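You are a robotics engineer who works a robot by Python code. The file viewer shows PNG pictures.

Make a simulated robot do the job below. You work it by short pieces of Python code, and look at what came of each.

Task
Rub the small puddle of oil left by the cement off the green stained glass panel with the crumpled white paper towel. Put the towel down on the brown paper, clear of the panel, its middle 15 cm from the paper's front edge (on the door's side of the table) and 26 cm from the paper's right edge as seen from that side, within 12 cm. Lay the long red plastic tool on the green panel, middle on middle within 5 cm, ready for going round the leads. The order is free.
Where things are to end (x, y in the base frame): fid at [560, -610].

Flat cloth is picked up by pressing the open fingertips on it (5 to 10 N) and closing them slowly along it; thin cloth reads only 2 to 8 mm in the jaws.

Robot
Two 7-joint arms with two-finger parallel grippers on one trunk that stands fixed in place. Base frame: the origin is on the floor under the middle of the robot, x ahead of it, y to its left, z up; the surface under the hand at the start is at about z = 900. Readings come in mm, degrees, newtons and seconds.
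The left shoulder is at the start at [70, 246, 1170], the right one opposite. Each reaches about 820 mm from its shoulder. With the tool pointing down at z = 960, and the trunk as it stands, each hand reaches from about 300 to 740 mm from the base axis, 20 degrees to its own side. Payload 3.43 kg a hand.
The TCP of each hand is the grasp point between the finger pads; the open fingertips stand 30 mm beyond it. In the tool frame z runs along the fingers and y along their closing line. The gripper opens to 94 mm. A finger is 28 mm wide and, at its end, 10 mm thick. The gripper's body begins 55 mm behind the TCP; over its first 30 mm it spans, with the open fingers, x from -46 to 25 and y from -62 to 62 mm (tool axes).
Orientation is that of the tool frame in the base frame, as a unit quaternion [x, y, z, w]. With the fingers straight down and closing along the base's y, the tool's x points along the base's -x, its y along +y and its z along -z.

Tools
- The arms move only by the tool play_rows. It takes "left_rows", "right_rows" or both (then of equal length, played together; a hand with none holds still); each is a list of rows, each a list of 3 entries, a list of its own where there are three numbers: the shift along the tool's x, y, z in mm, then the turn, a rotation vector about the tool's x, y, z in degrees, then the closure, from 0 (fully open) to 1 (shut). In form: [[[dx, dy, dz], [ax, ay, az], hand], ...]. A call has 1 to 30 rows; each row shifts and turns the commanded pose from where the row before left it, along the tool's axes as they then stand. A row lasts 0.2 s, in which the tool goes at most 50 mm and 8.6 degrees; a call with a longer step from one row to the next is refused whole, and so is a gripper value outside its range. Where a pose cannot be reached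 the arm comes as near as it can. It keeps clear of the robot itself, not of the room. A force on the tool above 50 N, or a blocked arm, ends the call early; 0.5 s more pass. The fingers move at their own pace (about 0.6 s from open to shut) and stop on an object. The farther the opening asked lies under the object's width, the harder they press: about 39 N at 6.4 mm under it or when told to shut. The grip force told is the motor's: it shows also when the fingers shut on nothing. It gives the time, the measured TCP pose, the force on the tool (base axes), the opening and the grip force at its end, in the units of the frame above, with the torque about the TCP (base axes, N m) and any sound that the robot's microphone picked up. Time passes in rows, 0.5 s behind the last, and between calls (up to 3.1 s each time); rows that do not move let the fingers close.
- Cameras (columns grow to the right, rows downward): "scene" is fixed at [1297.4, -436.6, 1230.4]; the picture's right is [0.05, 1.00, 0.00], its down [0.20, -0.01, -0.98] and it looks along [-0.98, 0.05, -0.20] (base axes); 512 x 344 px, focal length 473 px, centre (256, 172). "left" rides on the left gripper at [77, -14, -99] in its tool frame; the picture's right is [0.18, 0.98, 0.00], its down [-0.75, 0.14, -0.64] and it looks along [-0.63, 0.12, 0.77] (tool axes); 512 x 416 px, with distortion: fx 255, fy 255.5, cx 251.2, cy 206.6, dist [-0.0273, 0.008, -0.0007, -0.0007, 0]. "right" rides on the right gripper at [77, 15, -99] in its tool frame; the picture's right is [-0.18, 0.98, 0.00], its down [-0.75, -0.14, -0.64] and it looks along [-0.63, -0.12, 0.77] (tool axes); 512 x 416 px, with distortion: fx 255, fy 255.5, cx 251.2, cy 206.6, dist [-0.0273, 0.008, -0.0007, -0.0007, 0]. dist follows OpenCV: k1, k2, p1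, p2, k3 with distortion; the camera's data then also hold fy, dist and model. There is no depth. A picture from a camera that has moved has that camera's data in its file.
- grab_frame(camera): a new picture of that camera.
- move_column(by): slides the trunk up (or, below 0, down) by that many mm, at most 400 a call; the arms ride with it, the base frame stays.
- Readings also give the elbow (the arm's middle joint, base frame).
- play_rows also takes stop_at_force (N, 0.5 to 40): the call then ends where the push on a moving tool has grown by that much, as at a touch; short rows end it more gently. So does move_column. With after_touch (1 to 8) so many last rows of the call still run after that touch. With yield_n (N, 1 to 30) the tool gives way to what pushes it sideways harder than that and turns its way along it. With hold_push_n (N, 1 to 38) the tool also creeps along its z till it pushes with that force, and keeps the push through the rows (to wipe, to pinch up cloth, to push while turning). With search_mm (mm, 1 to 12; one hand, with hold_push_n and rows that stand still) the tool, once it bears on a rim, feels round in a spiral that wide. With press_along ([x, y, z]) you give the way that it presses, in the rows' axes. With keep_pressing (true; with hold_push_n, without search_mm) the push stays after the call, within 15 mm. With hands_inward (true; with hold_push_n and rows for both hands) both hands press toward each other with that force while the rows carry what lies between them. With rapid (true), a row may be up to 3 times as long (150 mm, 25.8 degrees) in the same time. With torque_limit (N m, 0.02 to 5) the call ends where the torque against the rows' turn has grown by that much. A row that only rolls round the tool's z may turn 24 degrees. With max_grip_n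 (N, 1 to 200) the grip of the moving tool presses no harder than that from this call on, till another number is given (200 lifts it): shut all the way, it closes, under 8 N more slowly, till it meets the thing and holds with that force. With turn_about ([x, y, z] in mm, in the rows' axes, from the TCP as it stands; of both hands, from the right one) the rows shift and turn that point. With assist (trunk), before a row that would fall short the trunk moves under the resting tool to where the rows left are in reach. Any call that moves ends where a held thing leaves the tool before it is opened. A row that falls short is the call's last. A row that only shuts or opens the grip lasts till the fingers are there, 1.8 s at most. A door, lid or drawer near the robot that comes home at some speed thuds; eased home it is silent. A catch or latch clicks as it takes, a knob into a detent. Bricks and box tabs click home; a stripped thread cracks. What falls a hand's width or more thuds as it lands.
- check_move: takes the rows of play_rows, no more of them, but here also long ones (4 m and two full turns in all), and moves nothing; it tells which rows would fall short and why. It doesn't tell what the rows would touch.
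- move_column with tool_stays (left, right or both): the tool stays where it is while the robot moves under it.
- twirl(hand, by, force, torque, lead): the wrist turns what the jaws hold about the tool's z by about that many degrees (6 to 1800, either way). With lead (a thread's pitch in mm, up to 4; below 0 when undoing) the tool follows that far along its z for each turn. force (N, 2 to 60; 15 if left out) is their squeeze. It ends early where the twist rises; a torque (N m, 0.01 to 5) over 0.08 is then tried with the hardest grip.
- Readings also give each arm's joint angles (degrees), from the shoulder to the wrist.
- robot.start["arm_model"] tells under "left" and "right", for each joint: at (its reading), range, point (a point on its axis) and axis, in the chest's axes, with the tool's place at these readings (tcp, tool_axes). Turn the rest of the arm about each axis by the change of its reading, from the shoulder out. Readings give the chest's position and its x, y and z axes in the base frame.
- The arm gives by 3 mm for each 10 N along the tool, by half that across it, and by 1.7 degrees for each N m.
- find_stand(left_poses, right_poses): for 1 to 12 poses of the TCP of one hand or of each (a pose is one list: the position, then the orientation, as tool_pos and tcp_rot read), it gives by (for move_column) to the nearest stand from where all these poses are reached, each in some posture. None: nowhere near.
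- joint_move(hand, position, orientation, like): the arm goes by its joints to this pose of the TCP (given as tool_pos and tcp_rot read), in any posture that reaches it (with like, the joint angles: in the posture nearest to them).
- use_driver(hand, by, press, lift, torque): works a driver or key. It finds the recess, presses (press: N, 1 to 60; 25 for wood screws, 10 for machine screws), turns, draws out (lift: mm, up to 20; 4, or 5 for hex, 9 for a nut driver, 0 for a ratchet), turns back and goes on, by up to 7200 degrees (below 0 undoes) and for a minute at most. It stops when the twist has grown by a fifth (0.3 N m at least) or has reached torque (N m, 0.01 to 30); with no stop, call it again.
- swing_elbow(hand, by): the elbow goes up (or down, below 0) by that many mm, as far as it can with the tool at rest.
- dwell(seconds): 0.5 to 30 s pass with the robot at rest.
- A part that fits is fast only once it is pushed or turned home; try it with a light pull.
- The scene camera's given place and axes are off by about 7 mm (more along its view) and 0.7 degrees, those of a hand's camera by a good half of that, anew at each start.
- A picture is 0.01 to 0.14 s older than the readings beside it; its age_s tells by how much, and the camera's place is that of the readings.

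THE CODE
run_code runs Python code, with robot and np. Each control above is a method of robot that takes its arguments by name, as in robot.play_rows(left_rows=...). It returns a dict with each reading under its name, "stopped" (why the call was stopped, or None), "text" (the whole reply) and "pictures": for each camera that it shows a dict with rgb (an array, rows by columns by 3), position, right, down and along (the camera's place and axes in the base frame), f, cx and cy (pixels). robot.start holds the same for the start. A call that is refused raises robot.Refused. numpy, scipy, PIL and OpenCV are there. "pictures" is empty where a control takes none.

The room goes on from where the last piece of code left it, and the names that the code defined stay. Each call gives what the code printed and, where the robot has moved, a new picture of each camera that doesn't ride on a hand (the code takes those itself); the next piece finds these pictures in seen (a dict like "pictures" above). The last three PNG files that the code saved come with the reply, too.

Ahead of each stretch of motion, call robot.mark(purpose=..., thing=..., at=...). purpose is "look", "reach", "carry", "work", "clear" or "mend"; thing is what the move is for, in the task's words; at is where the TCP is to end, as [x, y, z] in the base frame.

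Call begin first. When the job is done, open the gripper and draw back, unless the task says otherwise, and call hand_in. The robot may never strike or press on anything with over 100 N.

Request:
begin()

```text
The code runs in /workdir/runs/start0.
t: 0.0
left_tool_pos: [502.5, -49.6, 1137.3]
left_tcp_rot: [0.0, 1.0, 0.0, 0.0]
left_ft_force: [0.4, 0.1, 0.0]
left_wrist_torque: [-0.01, 0.01, -0.03]
left_opening: 93.9
left_finger_force: 0.1
left_joint angles: [142.7, -10.2, 41.7, 69.8, 8.9, -90.5, 70.9]
left_elbow: [257.8, 174.8, 1382.0]
right_tool_pos: [341.6, -469.9, 1233.9]
right_tcp_rot: [-0.001, 1.0, 0.0, -0.001]
right_ft_force: [0.1, 0.3, 0.2]
right_wrist_torque: [-0.01, 0.01, 0.03]
right_opening: 94.2
right_finger_force: 0.1
right_joint angles: [169.6, -13.4, -52.5, 103.6, 46.1, -97.1, -25.0]
right_elbow: [142.2, -202.3, 1448.2]
trunk travel left (down, up): [-750.0, 90.0]
chest position: [-0.0, -1.5, 1169.9]
chest axes: [[1.0, 0.0002, -0.0001], [-0.0002, 1.0, 0.0001], [0.0001, -0.0001, 1.0]]
at 0 s; pictures: scene
```

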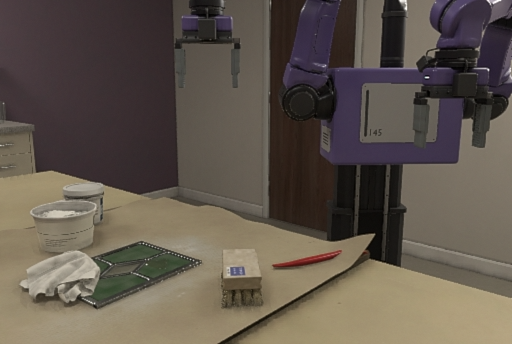

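```python
from PIL import Image
import json
print(robot.start.keys())
print(robot.start["text"] if "text" in robot.start else None)
P={}
for c in ["scene","left","right"]:
    r=robot.grab_frame(camera=c)
    p=r["pictures"][c]
    P[c]=p
    print(c,{k:v for k,v in p.items() if k!="rgb"})
    im=Image.fromarray(p["rgb"]); im.resize((im.width*3,im.height*3),Image.LANCZOS).save(f"{c}0.png")
print(robot.start["arm_model"])
```

```text
dict_keys(['stopped', 'text', 't', 'left_tool_pos', 'left_tcp_rot', 'left_ft_force', 'left_wrist_torque', 'left_opening', 'left_finger_force', 'left_joint angles', 'left_elbow', 'right_tool_pos', 'right_tcp_rot', 'right_ft_force', 'right_wrist_torque', 'right_opening', 'right_finger_force', 'right_joint angles', 'right_elbow', 'trunk travel left (down, up)', 'chest position', 'chest axes', 'pictures', 'arm_model'])
t: 0.0
left_tool_pos: [502.5, -49.6, 1137.3]
left_tcp_rot: [0.0, 1.0, 0.0, 0.0]
left_ft_force: [0.4, 0.1, 0.0]
left_wrist_torque: [-0.01, 0.01, -0.03]
left_opening: 93.9
left_finger_force: 0.1
left_joint angles: [142.7, -10.2, 41.7, 69.8, 8.9, -90.5, 70.9]
left_elbow: [257.8, 174.8, 1382.0]
right_tool_pos: [341.6, -469.9, 1233.9]
right_tcp_rot: [-0.001, 1.0, 0.0, -0.001]
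right_ft_force: [0.1, 0.3, 0.2]
right_wrist_torque: [-0.01, 0.01, 0.03]
right_opening: 94.2
right_finger_force: 0.1
right_joint angles: [169.6, -13.4, -52.5, 103.6, 46.1, -97.1, -25.0]
right_elbow: [142.2, -202.3, 1448.2]
trunk travel left (down, up): [-750.0, 90.0]
chest position: [-0.0, -1.5, 1169.9]
chest axes: [[1.0, 0.0002, -0.0001], [-0.0002, 1.0, 0.0001], [0.0001, -0.0001, 1.0]]
scene {'position': array([1297.4, -436.6, 1230.4]), 'right': array([0.0485, 0.9988, 0.    ]), 'down': array([ 0.1953, -0.0095, -0.9807]), 'along': array([-0.9795,  0.0476, -0.1956]), 'f': 472.6, 'cx': 256.0, 'cy': 172.0, 'age_s': 0.079}
left {'position': array([ 425.8,  -63.1, 1235.4]), 'right': array([-1.840e-01,  9.829e-01, -1.000e-04]), 'down': array([0.7532, 0.1411, 0.6425]), 'along': array([ 0.6315,  0.1182, -0.7662]), 'f': 255.0, 'cx': 251.2, 'cy': 206.6, 'fy': 255.5, 'dist': array([-0.0273,  0.008 , -0.0007, -0.0007,  0.    ]), 'model': 'radial', 'age_s': 0.037}
right {'position': array([ 263.6, -455.6, 1334. ]), 'right': array([ 0.1833,  0.983 , -0.001 ]), 'down': array([ 0.7542, -0.14  ,  0.6415]), 'along': array([ 0.6304, -0.1183, -0.7671]), 'f': 255.0, 'cx': 251.2, 'cy': 206.6, 'fy': 255.5, 'dist': array([-0.0273,  0.008 , -0.0007, -0.0007,  0.    ]), 'model': 'radial', 'age_s': 0.052}
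{'left': {'at': [142.72, -10.21, 41.67, 69.84, 8.94, -90.55, 70.93], 'range': [[-66.0, 170.0], [-23.0, 147.0], [-147.0, 147.0], [2.0, 144.0], [-164.0, 164.0], [-164.0, 164.0], [-172.0, 172.0]], 'point': [[69.9, 177.2, 0.1], [69.9, 246.4, 0.0], [121.6, 231.1, 68.1], [257.9, 175.7, 210.6], [343.7, 105.2, 212.0], [502.1, -48.4, 156.8], [502.1, -48.4, 101.8]], 'axis': [[0.0, -1.0, 0.0001], [-0.7958, 0.0001, 0.6056], [-0.596, 0.1772, -0.7832], [0.6093, 0.7351, -0.2973], [-0.6964, 0.6753, 0.2426], [-0.8185, -0.2831, 0.5], [-0.0003, 0.0002, 1.0]], 'slides': [False, False, False, False, False, False, False], 'tcp': [502.2, -48.4, -33.2], 'tool_axes': [[-1.0, -0.0002, -0.0003], [-0.0002, 1.0, -0.0002], [0.0003, -0.0002, -1.0]]}, 'right': {'at': [169.6, -13.44, -52.45, 103.65, 46.12, -97.14, -25.02], 'range': [[-66.0, 170.0], [-23.0, 147.0], [-147.0, 147.0], [2.0, 144.0], [-164.0, 164.0], [-164.0, 164.0], [-172.0, 172.0]], 'point': [[69.9, -176.9, 0.1], [69.9, -246.1, 0.1], [85.1, -225.9, 83.2], [139.4, -201.6, 279.2], [210.3, -286.4, 290.6], [340.7, -469.3, 255.0], [340.7, -469.4, 200.0]], 'axis': [[0.0, -1.0, 0.0001], [0.9836, 0.0, -0.1804], [0.1755, 0.2326, 0.9566], [0.7543, 0.5927, -0.2825], [0.5734, -0.8042, -0.1563], [-0.3656, -0.7855, -0.4993], [-0.0002, -0.001, -1.0]], 'slides': [False, False, False, False, False, False, False], 'tcp': [340.7, -469.5, 65.0], 'tool_axes': [[-1.0, -0.0009, 0.0002], [-0.0009, 1.0, -0.001], [-0.0002, -0.001, -1.0]]}}
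at 0 s; pictures: scene0.png, left0.png, right0.png
```

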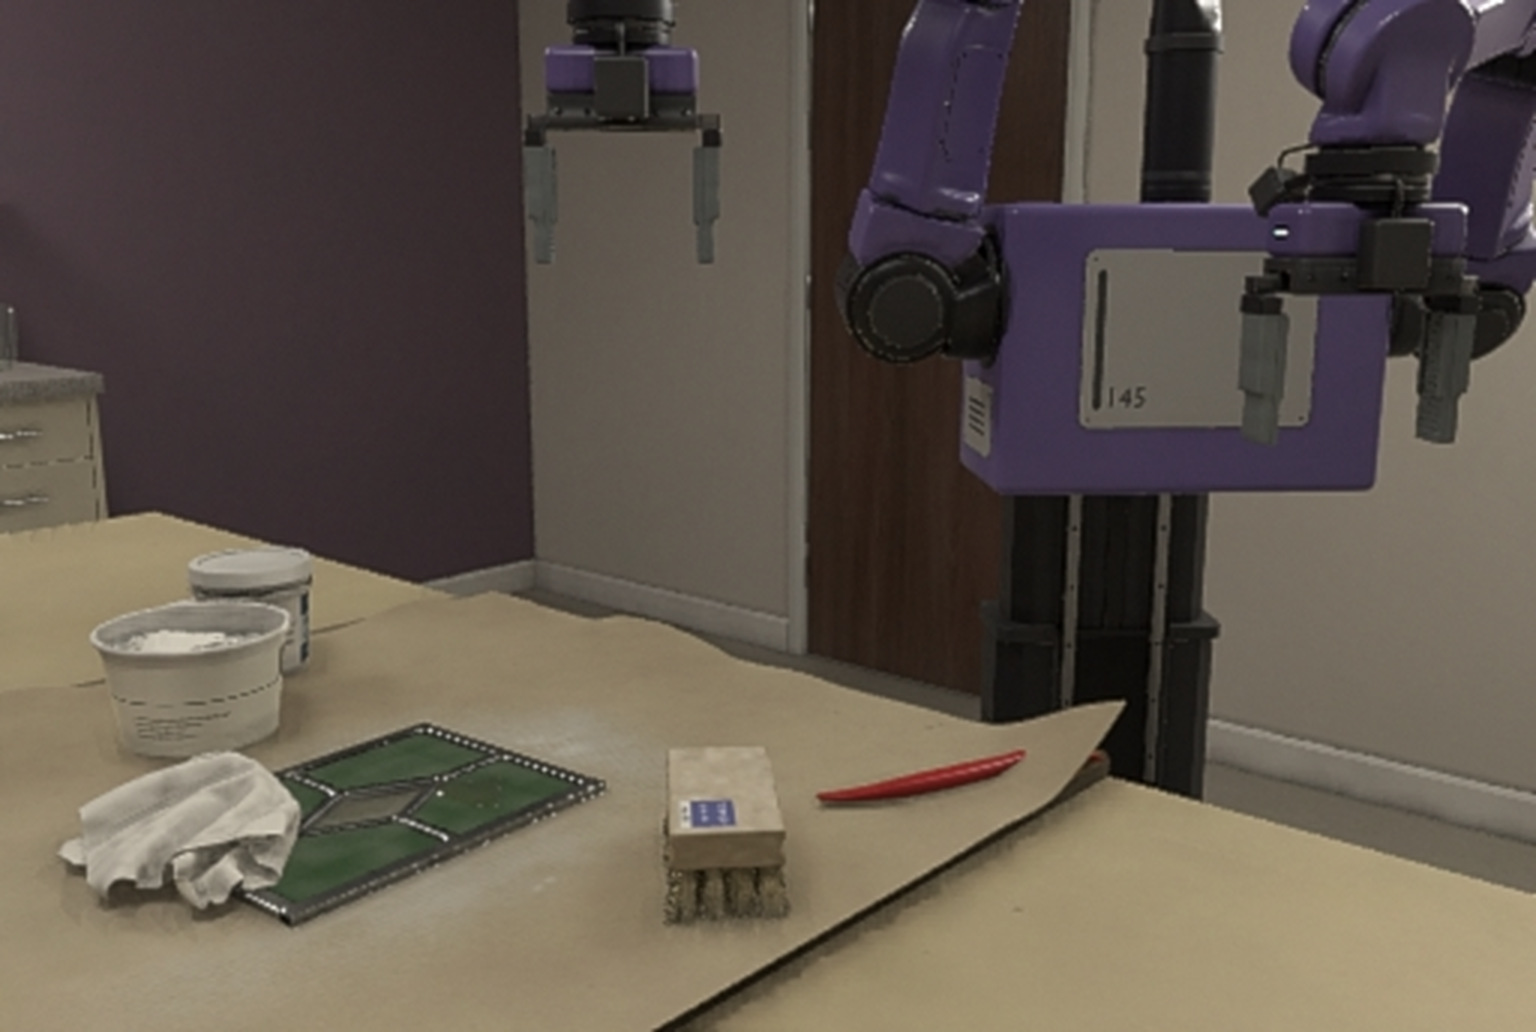

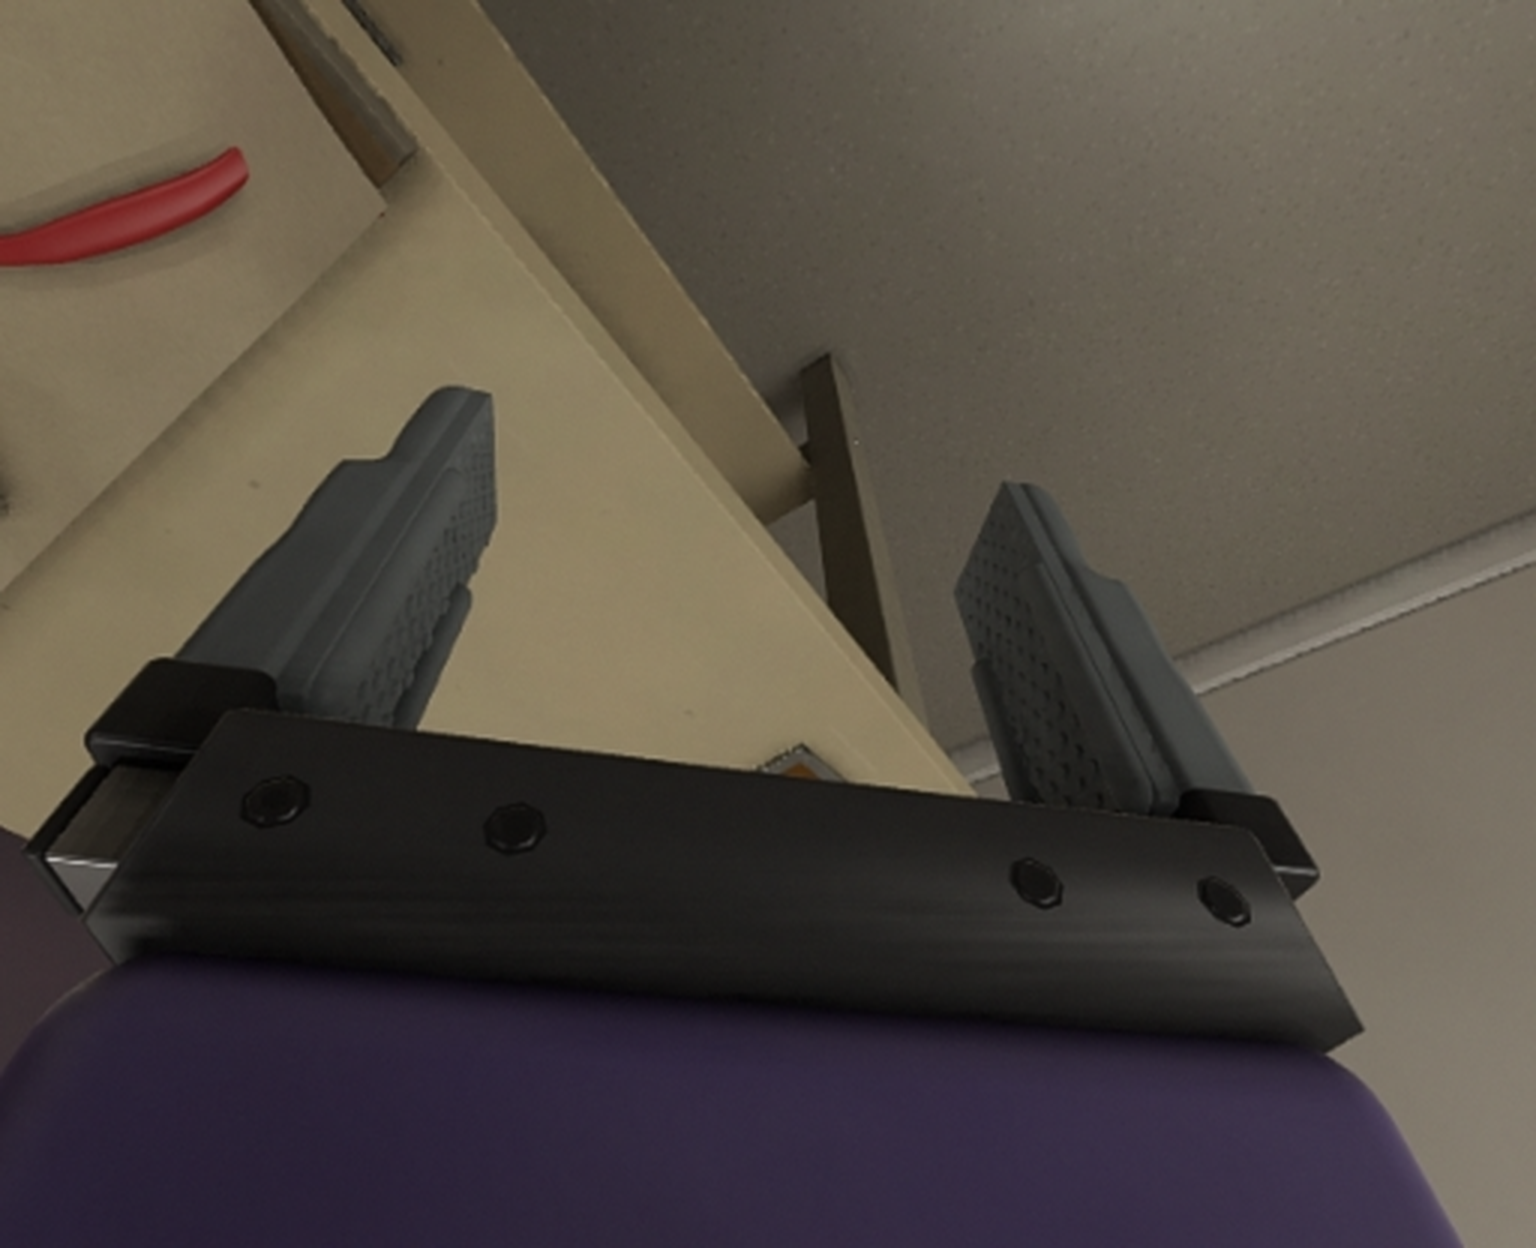

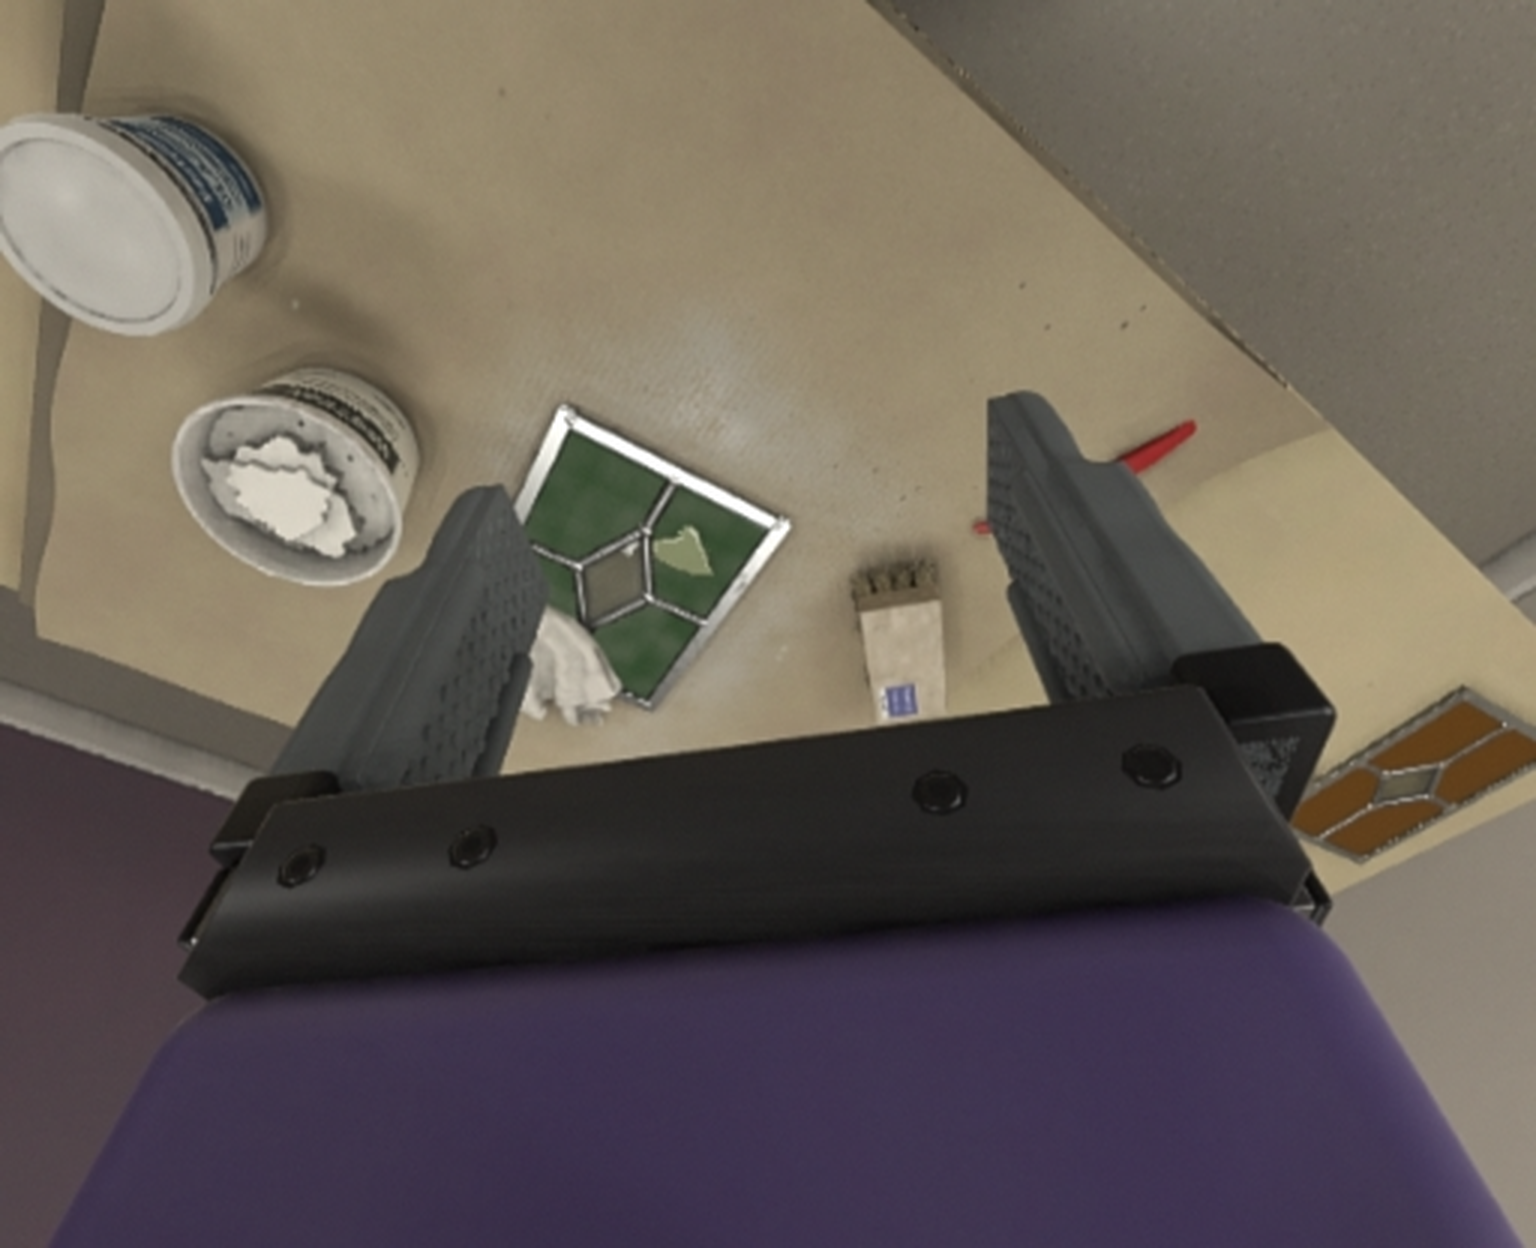

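```python
import cv2
from scipy.spatial.transform import Rotation as R
def KD(p):
    K=np.array([[p['f'],0,p['cx']],[0,p.get('fy',p['f']),p['cy']],[0,0,1.]])
    return K,np.array(p.get('dist',np.zeros(5)),float)
def Rc(p): return np.array([p['right'],p['down'],p['along']],float)
def ray(p,u,v):
    K,D=KD(p)
    x=cv2.undistortPoints(np.array([[[u,v]]],float),K,D)[0,0]
    d=Rc(p).T@np.array([x[0],x[1],1]); return np.array(p['position'],float),d/np.linalg.norm(d)
def onz(p,u,v,z):
    o,d=ray(p,u,v); return o+d*(z-o[2])/d[2]
def proj(p,X):
    X=np.atleast_2d(np.array(X,float)); K,D=KD(p)
    c=(X-p['position'])@Rc(p).T
    x=c[:,0]/c[:,2]; y=c[:,1]/c[:,2]; r2=x*x+y*y
    k=1+D[0]*r2+D[1]*r2**2
    xd=x*k+2*D[2]*x*y+D[3]*(r2+2*x*x); yd=y*k+D[2]*(r2+2*y*y)+2*D[3]*x*y
    uv=np.stack([K[0,0]*xd+K[0,2],K[1,1]*yd+K[1,2]],1)
    uv[c[:,2]<=0]=-1e4
    return uv
def tri(obs):
    A=np.zeros((3,3));b=np.zeros(3)
    rs=[ray(*o) for o in obs]
    for o,d in rs:
        M=np.eye(3)-np.outer(d,d);A+=M;b+=M@o
    X=np.linalg.solve(A,b)
    return X.round(1),[round(float(np.linalg.norm(np.cross(X-o,d))),1) for o,d in rs]
def top(p,z,x0,x1,y0,y1,s=1.0,grid=50,name=None):
    # up = +x, left = +y
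    xs=np.arange(x1,x0,-1/s); ys=np.arange(y1,y0,-1/s)
    XX,YY=np.meshgrid(xs,ys,indexing='ij')
    uv=proj(p,np.stack([XX.ravel(),YY.ravel(),np.full(XX.size,z)],1)).astype(np.float32)
    im=cv2.remap(np.ascontiguousarray(p['rgb']),uv[:,0].reshape(XX.shape),uv[:,1].reshape(XX.shape),cv2.INTER_CUBIC)
    if grid:
        ov=im.copy()
        for x in np.arange(np.ceil(x0/grid)*grid,x1,grid):
            r=int((x1-x)*s); cv2.line(ov,(0,r),(im.shape[1],r),(0,255,255),1); cv2.putText(im,str(int(x)),(2,r-2),0,0.4,(255,255,0),1); cv2.putText(ov,str(int(x)),(2,r-2),0,0.4,(255,255,0),1)
        for y in np.arange(np.ceil(y0/grid)*grid,y1,grid):
            c=int((y1-y)*s); cv2.line(ov,(c,0),(c,im.shape[0]),(0,255,255),1); cv2.putText(im,str(int(y)),(c+2,12),0,0.4,(255,255,0),1); cv2.putText(ov,str(int(y)),(c+2,12),0,0.4,(255,255,0),1)
        im=cv2.addWeighted(im,0.75,ov,0.25,0)
    if name: Image.fromarray(im).save(name)
    return im
def crop(p,u0,v0,u1,v1,s,name):
    im=Image.fromarray(p['rgb'][v0:v1,u0:u1]); im.resize((im.width*s,im.height*s),Image.BICUBIC).save(name)
S,L,Rr=P['scene'],P['left'],P['right']
def c3(u,v): return (u+0.5)/3-0.5,(v+0.5)/3-0.5
for n,a,b in [("corner near right",(424,725),(567,405)),("corner near left",(605,786),(790,523)),("corner far left",(292,920),(650,710)),("fid tip",(818,797),(976,527)),("fid end",(1024,754),(1194,426))]:
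    print(n,tri([(S,*c3(*a)),(Rr,*c3(*b))]))
print(tri([(S,*c3(1024,754)),(Rr,*c3(1194,426)),(L,*c3(243,162))]))
print('paper corner',tri([(S,*c3(1126,701)),(L,*c3(386,205))]), tri([(S,*c3(1126,701)),(Rr,*c3(1330,430))]))
top(S,900,0,1100,-1400,100,0.9,100,"topS.png")
top(Rr,900,0,1100,-1400,100,0.9,100,"topR.png")
```

```text
corner near right (array([ 427.9, -605.3,  920.7]), [9.5, 9.5])
corner near left (array([ 528.4, -487.8,  920.4]), [5.4, 5.4])
corner far left (array([ 682.3, -622.5,  918.2]), [4.9, 4.9])
fid tip (array([ 551.1, -369.4,  921.8]), [3.5, 3.5])
fid end (array([ 501. , -243.6,  925.9]), [1.6, 1.6])
(array([ 504.1, -240.3,  923.2]), [5.9, 0.9, 6.0])
paper corner (array([ 501.2, -178.7,  955.2]), [6.0, 6.0]) (array([ 499.1, -184.3,  956.7]), [0.1, 0.1])
at 0 s; pictures: topS.png, topR.png
```

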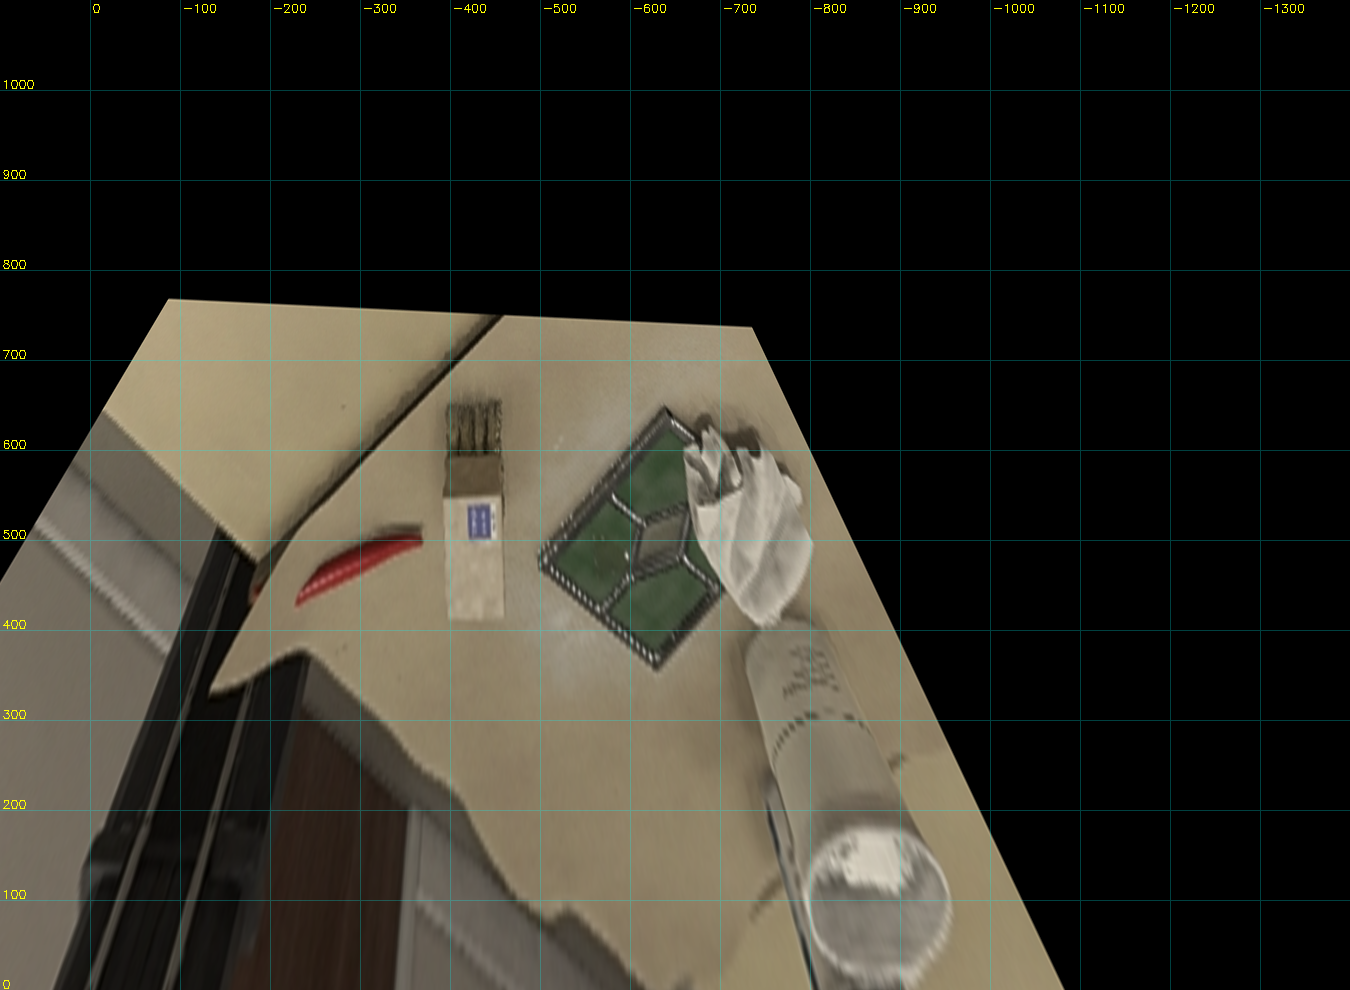

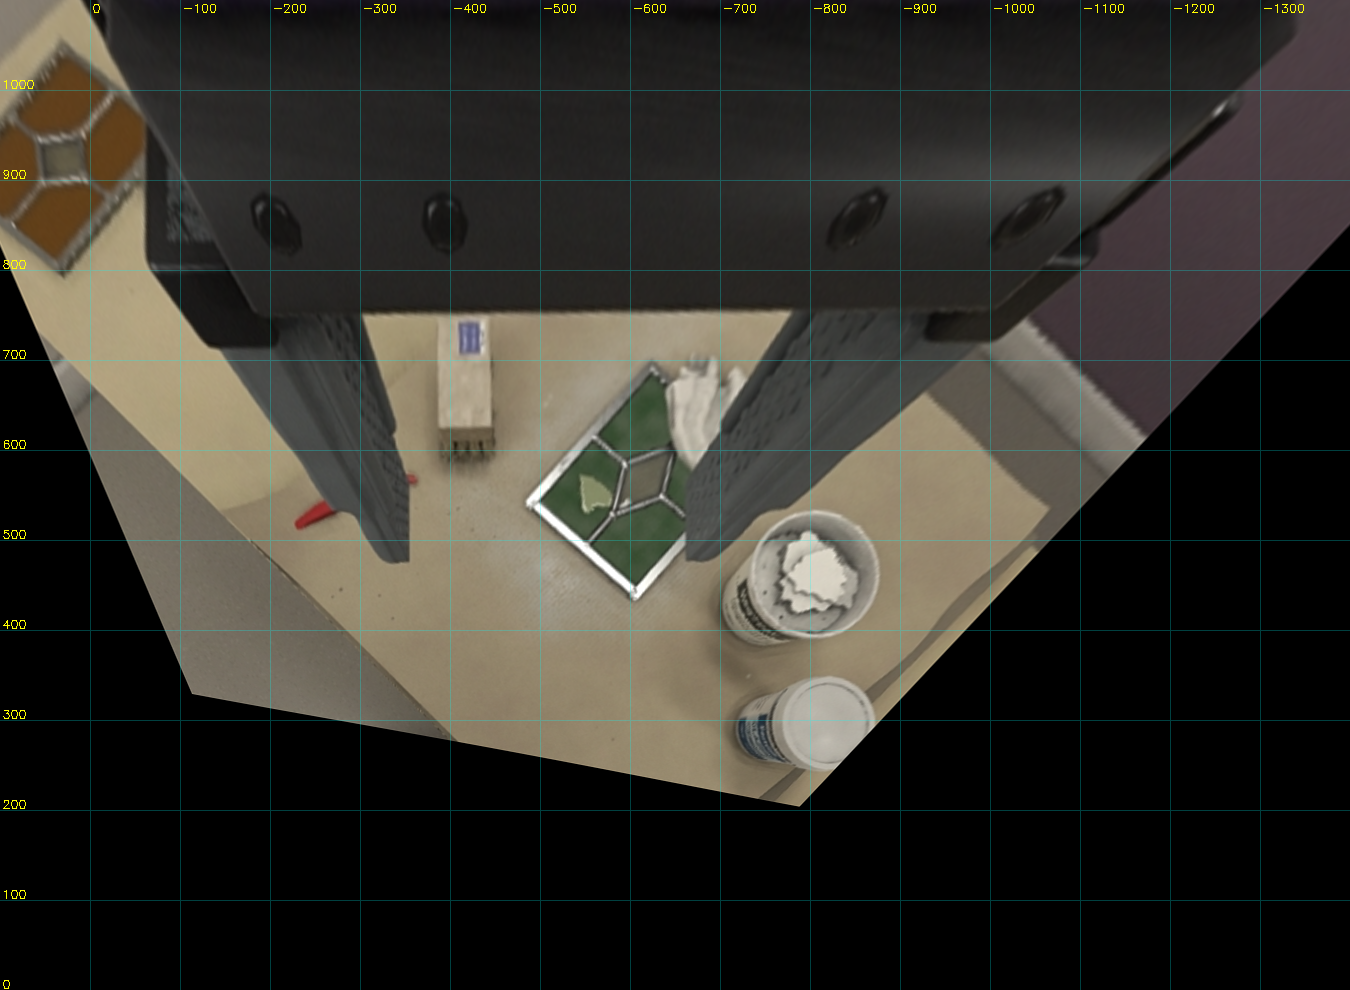

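```python
top(S,915,0,800,-1100,-100,1.3,50,"topS.png")
top(Rr,915,150,800,-1100,-100,1.4,50,"topR.png")
crop(S,5,225,215,325,7,"c1.png")
```

```text
at 0 s; pictures: topS.png, topR.png, c1.png
```

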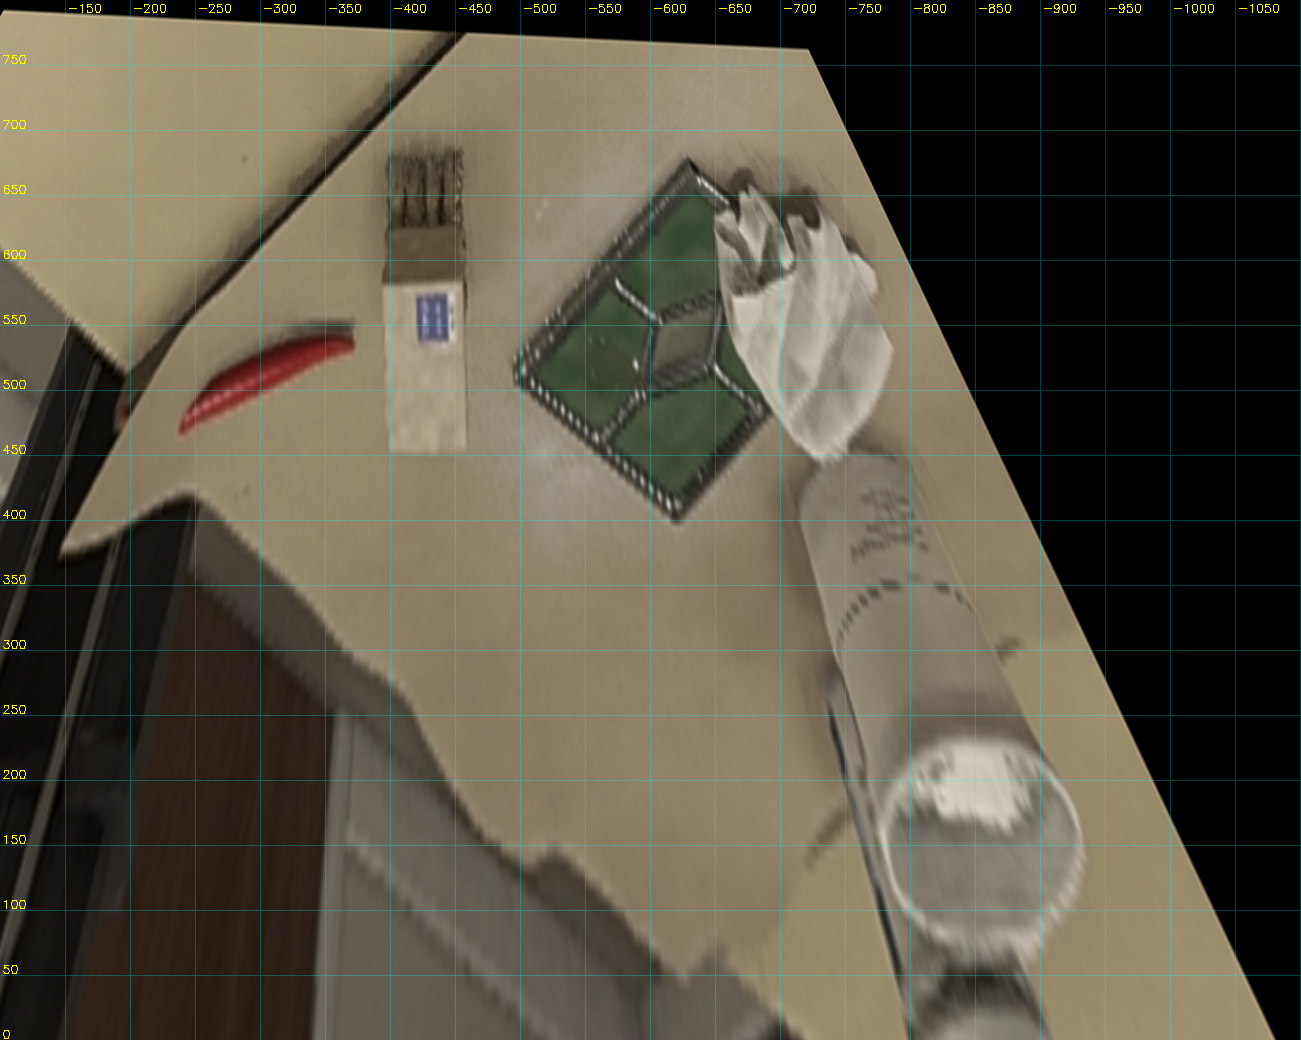

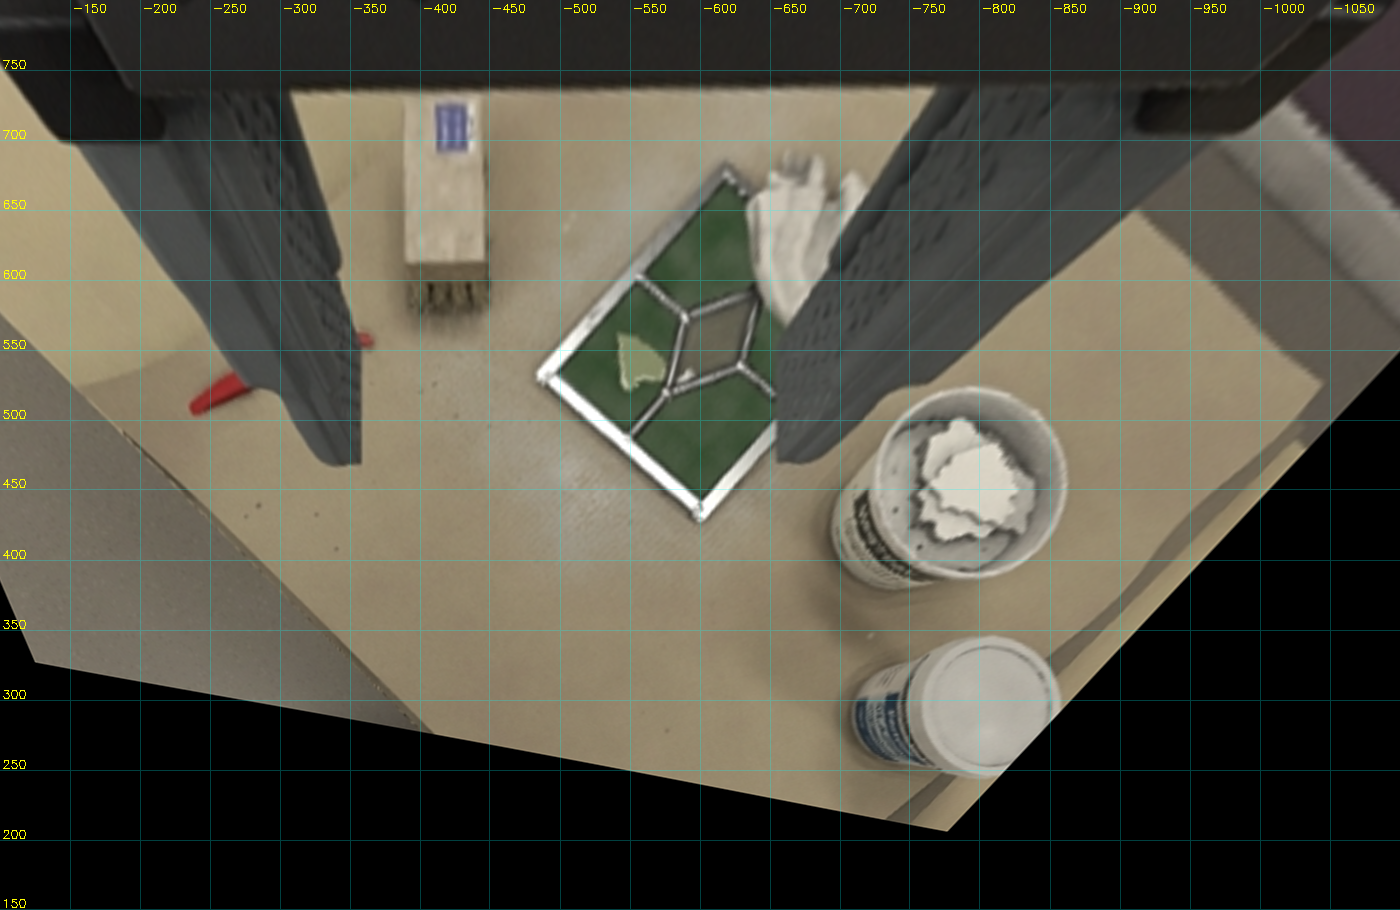

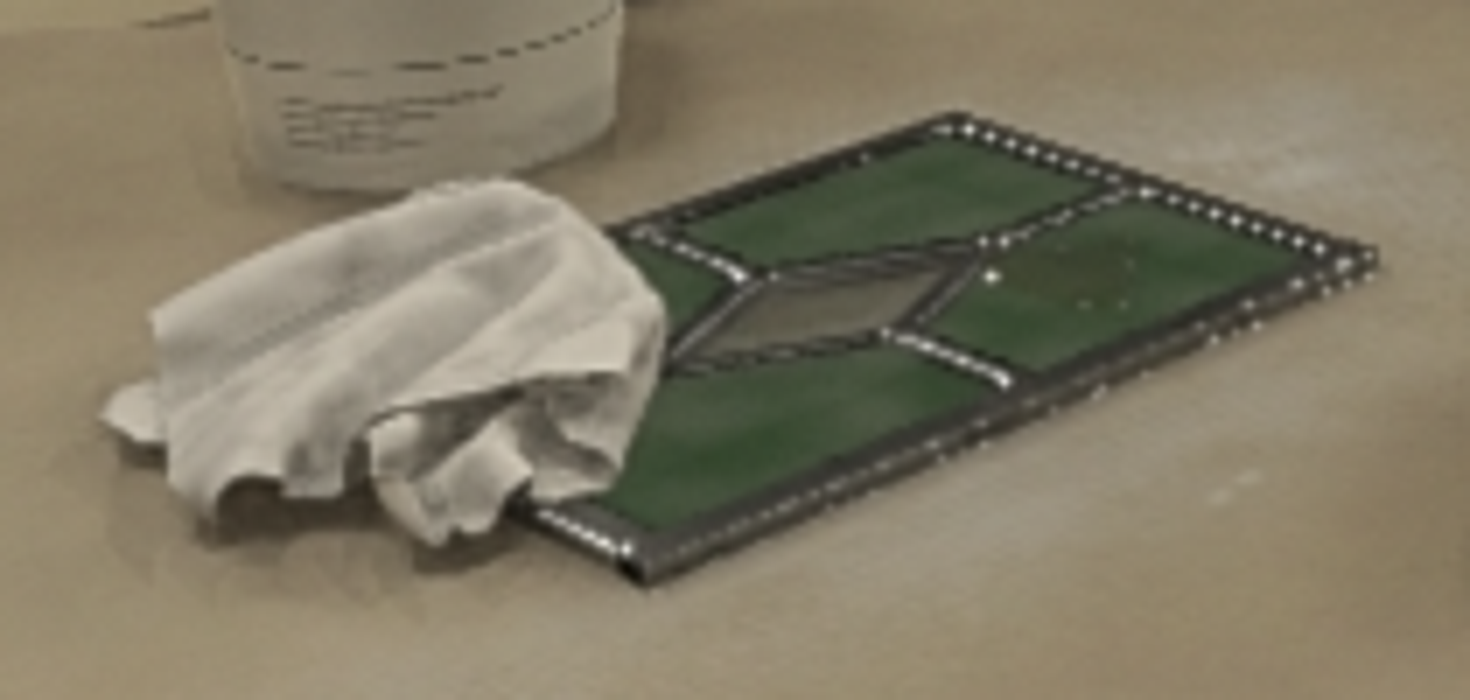

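```python
for h in ['left','right']:
    t=np.array(robot.start[h+'_tool_pos'])
    for s in (-1,1):
        print(h,s,((proj(S,t+[14,s*52,-30])+0.5)*3-0.5).round(0),((proj(S,t+[-14,s*52,-30])+0.5)*3-0.5).round(0))
AM=robot.start['arm_model']
def fk(h,q,chest=np.array([0,-1.5,1169.9])):
    m=AM[h]; Rt=np.eye(3); t=np.zeros(3); pts=[]
    for i in range(7):
        a=np.array(m['axis'][i]); a=a/np.linalg.norm(a); p=np.array(m['point'][i])
        pts.append(Rt@p+t+chest)
        Ri=R.from_rotvec(a*np.radians(q[i]-m['at'][i])).as_matrix()
        t=t+Rt@(p-Ri@p); Rt=Rt@Ri
    return Rt@np.array(m['tcp'])+t+chest, Rt@np.array(m['tool_axes']).T, np.array(pts)
x,_,pts=fk('right',AM['right']['at']); print(x,pts)
q=list(AM['right']['at'])
for e in (2,10,20,30,40):
    q[3]=e; x,_,pts=fk('right',q); print(e,np.linalg.norm(pts[5]-pts[1]))
def ori(az,lean,roll=0):
    # tool z leans outward toward azimuth az; roll about the tool's own z
    return R.from_euler('z',az,degrees=True)*R.from_euler('y',-lean,degrees=True)*R.from_quat([0,1,0,0])*R.from_euler('z',roll,degrees=True)
for lean in (15,20,25,30,35,40):
    o=ori(-40,lean); 
    print(lean,o.apply([0,0,1]).round(2),robot.find_stand(right_poses=[[620,-690,950]+list(o.as_quat())])['text'])
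crop(Rr,150,120,280,250,9,"c1.png")
```

```text
left -1 [[1292.  455.]] [[1272.  448.]]
left 1 [[1470.  454.]] [[1445.  447.]]
right -1 [[568. 276.]] [[572. 275.]]
right 1 [[728. 276.]] [[727. 274.]]
[ 340.7 -471.  1234.9] [[  69.9 -178.4 1170. ]
 [  69.9 -247.6 1170. ]
 [  85.1 -227.4 1253.1]
 [ 139.4 -203.1 1449.1]
 [ 210.3 -287.9 1460.5]
 [ 340.7 -470.8 1424.9]
 [ 340.7 -470.9 1369.9]]
2 624.9753576595532
10 626.8390150963734
20 624.8963285022824
30 618.222413916131
40 606.8688737414872
15 [ 0.2  -0.17 -0.97] by: None
20 [ 0.26 -0.22 -0.94] by: None
25 [ 0.32 -0.27 -0.91] by: None
30 [ 0.38 -0.32 -0.87] by: None
35 [ 0.44 -0.37 -0.82] by: None
40 [ 0.49 -0.41 -0.77] by: 0.0
at 0 s; pictures: scene, c1.png
```

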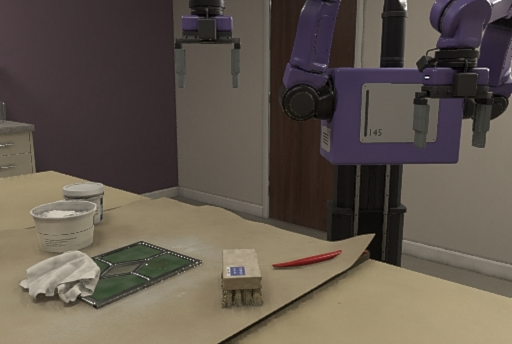

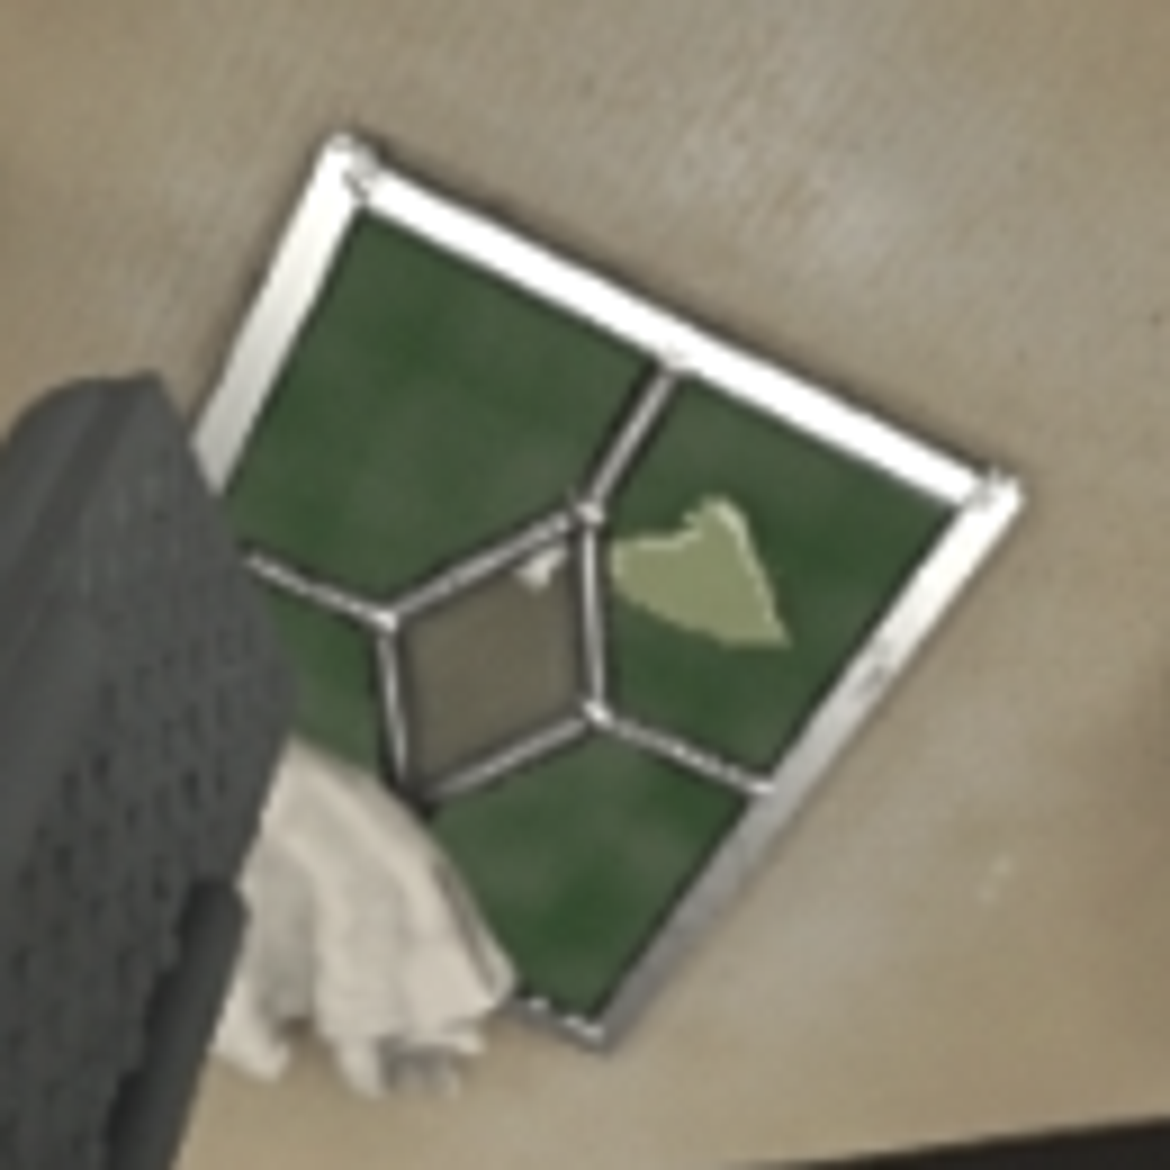

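```python
from scipy.optimize import least_squares
def adj(p,x):
    q=dict(p); M=Rc(p)@R.from_rotvec(np.radians(x[:3])).as_matrix().T
    q['right'],q['down'],q['along']=M; q['position']=np.array(p['position'])+x[3:6]; return q
tips=[]
for h,obs in [('right',[(545,263),(706,264)]),('left',[(1258,443),(1437,442)])]:
    t=np.array(robot.start[h+'_tool_pos'])
    for s,o in zip((-1,1),obs): tips.append((t+[3,s*52,-30],c3(*o)))
def cS(u,v): return 5+(u+.5)/7-.5,225+(v+.5)/7-.5
def cR(u,v): return 150+(u+.5)/9-.5,120+(v+.5)/9-.5
pairs=[(cS(957,120),cR(343,150)),(cS(1365,253),cR(1005,492)),(cS(640,562),cR(598,1035)),(cS(985,243),cR(590,512)),(cS(750,278),cR(387,619)),(cS(888,332),cR(598,713)),(cS(1130,190),cR(675,358)),(cS(1015,384),cR(770,792))]
other=[(c3(818,797),c3(976,527)),(c3(1024,754),c3(1194,426)),(c3(1126,701),c3(1330,430))]
def res(x):
    s=adj(S,x[:6]); r=adj(Rr,x[6:12]); out=[]
    for X,o in tips: out+=list((proj(s,X)[0]-o)/0.8)
    for a,b in pairs:
        X=onz(r,*b,x[12]); out+=list((proj(s,X)[0]-a)/0.6)
    out+=list(x[:3]/0.5)+list(x[3:6]/np.array([10,5,5]))+list(x[6:9]/0.3)+list(x[9:12]/3)
    return np.array(out)
sol=least_squares(res,np.r_[np.zeros(12),920]); print(sol.x.round(2),sol.fun.round(1))
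S2=adj(S,sol.x[:6]); R2=adj(Rr,sol.x[6:12]); xS=sol.x[:6].copy()
for a,b in pairs+other: print(tri([(S2,*a),(R2,*b)]))
print('towel')
for a,b in [((618,470),(505,985)),((440,545),(430,1090)),((310,495),(265,1075)),((490,180),(290,745))]:
    print(tri([(S2,*cS(*a)),(R2,*cR(*b))]))
top(S2,sol.x[12]-4,0,800,-1100,-100,1.3,50,"topS.png")
```

```text
[ 1.8000e-01 -3.7000e-01 -6.0000e-01 -2.3200e+00  4.7600e+00 -1.4600e+00
 -1.0000e-02 -3.2000e-01  5.0000e-02  3.9000e-01  2.2600e+00  4.1700e+00
  9.1894e+02] [ 0.5  0.1 -0.4 -0.2  1.  -0.2 -0.5 -0.2 -0.4 -0.5 -1.9  0.2 -0.9 -1.4
  1.5  0.   0.5  0.1  1.   0.7 -1.7  0.2  1.6  1.3  0.4 -0.7 -1.2 -0.2
  1.  -0.3 -0.  -1.1  0.2  0.1  0.8  1.4]
(array([ 434.1, -597.8,  918.4]), [0.3, 0.3])
(array([ 535. , -482.9,  919.1]), [1.0, 1.0])
(array([ 683.2, -615.7,  918.1]), [0.6, 0.6])
(array([ 524. , -574.2,  918.8]), [0.7, 0.7])
(array([ 543.2, -626.6,  918.9]), [0.2, 0.2])
(array([ 577.8, -587.2,  919.4]), [0.5, 0.5])
(array([ 490.1, -544.9,  919.1]), [0.9, 0.9])
(array([ 608.4, -553.3,  919.8]), [0.8, 0.8])
(array([ 560.6, -360.8,  918.7]), [0.6, 0.6])
(array([ 509.9, -233.5,  921.6]), [0.7, 0.7])
(array([ 508. , -173.5,  952.5]), [1.3, 1.3])
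towel
(array([ 653.8, -629.5,  924.5]), [2.6, 2.6])
(array([ 685. , -657.2,  925.8]), [5.2, 5.2])
(array([ 665.4, -691.7,  929.7]), [8.7, 8.7])
(array([ 562.1, -665.3,  944.8]), [15.4, 15.4])
at 0 s; pictures: topS.png
```

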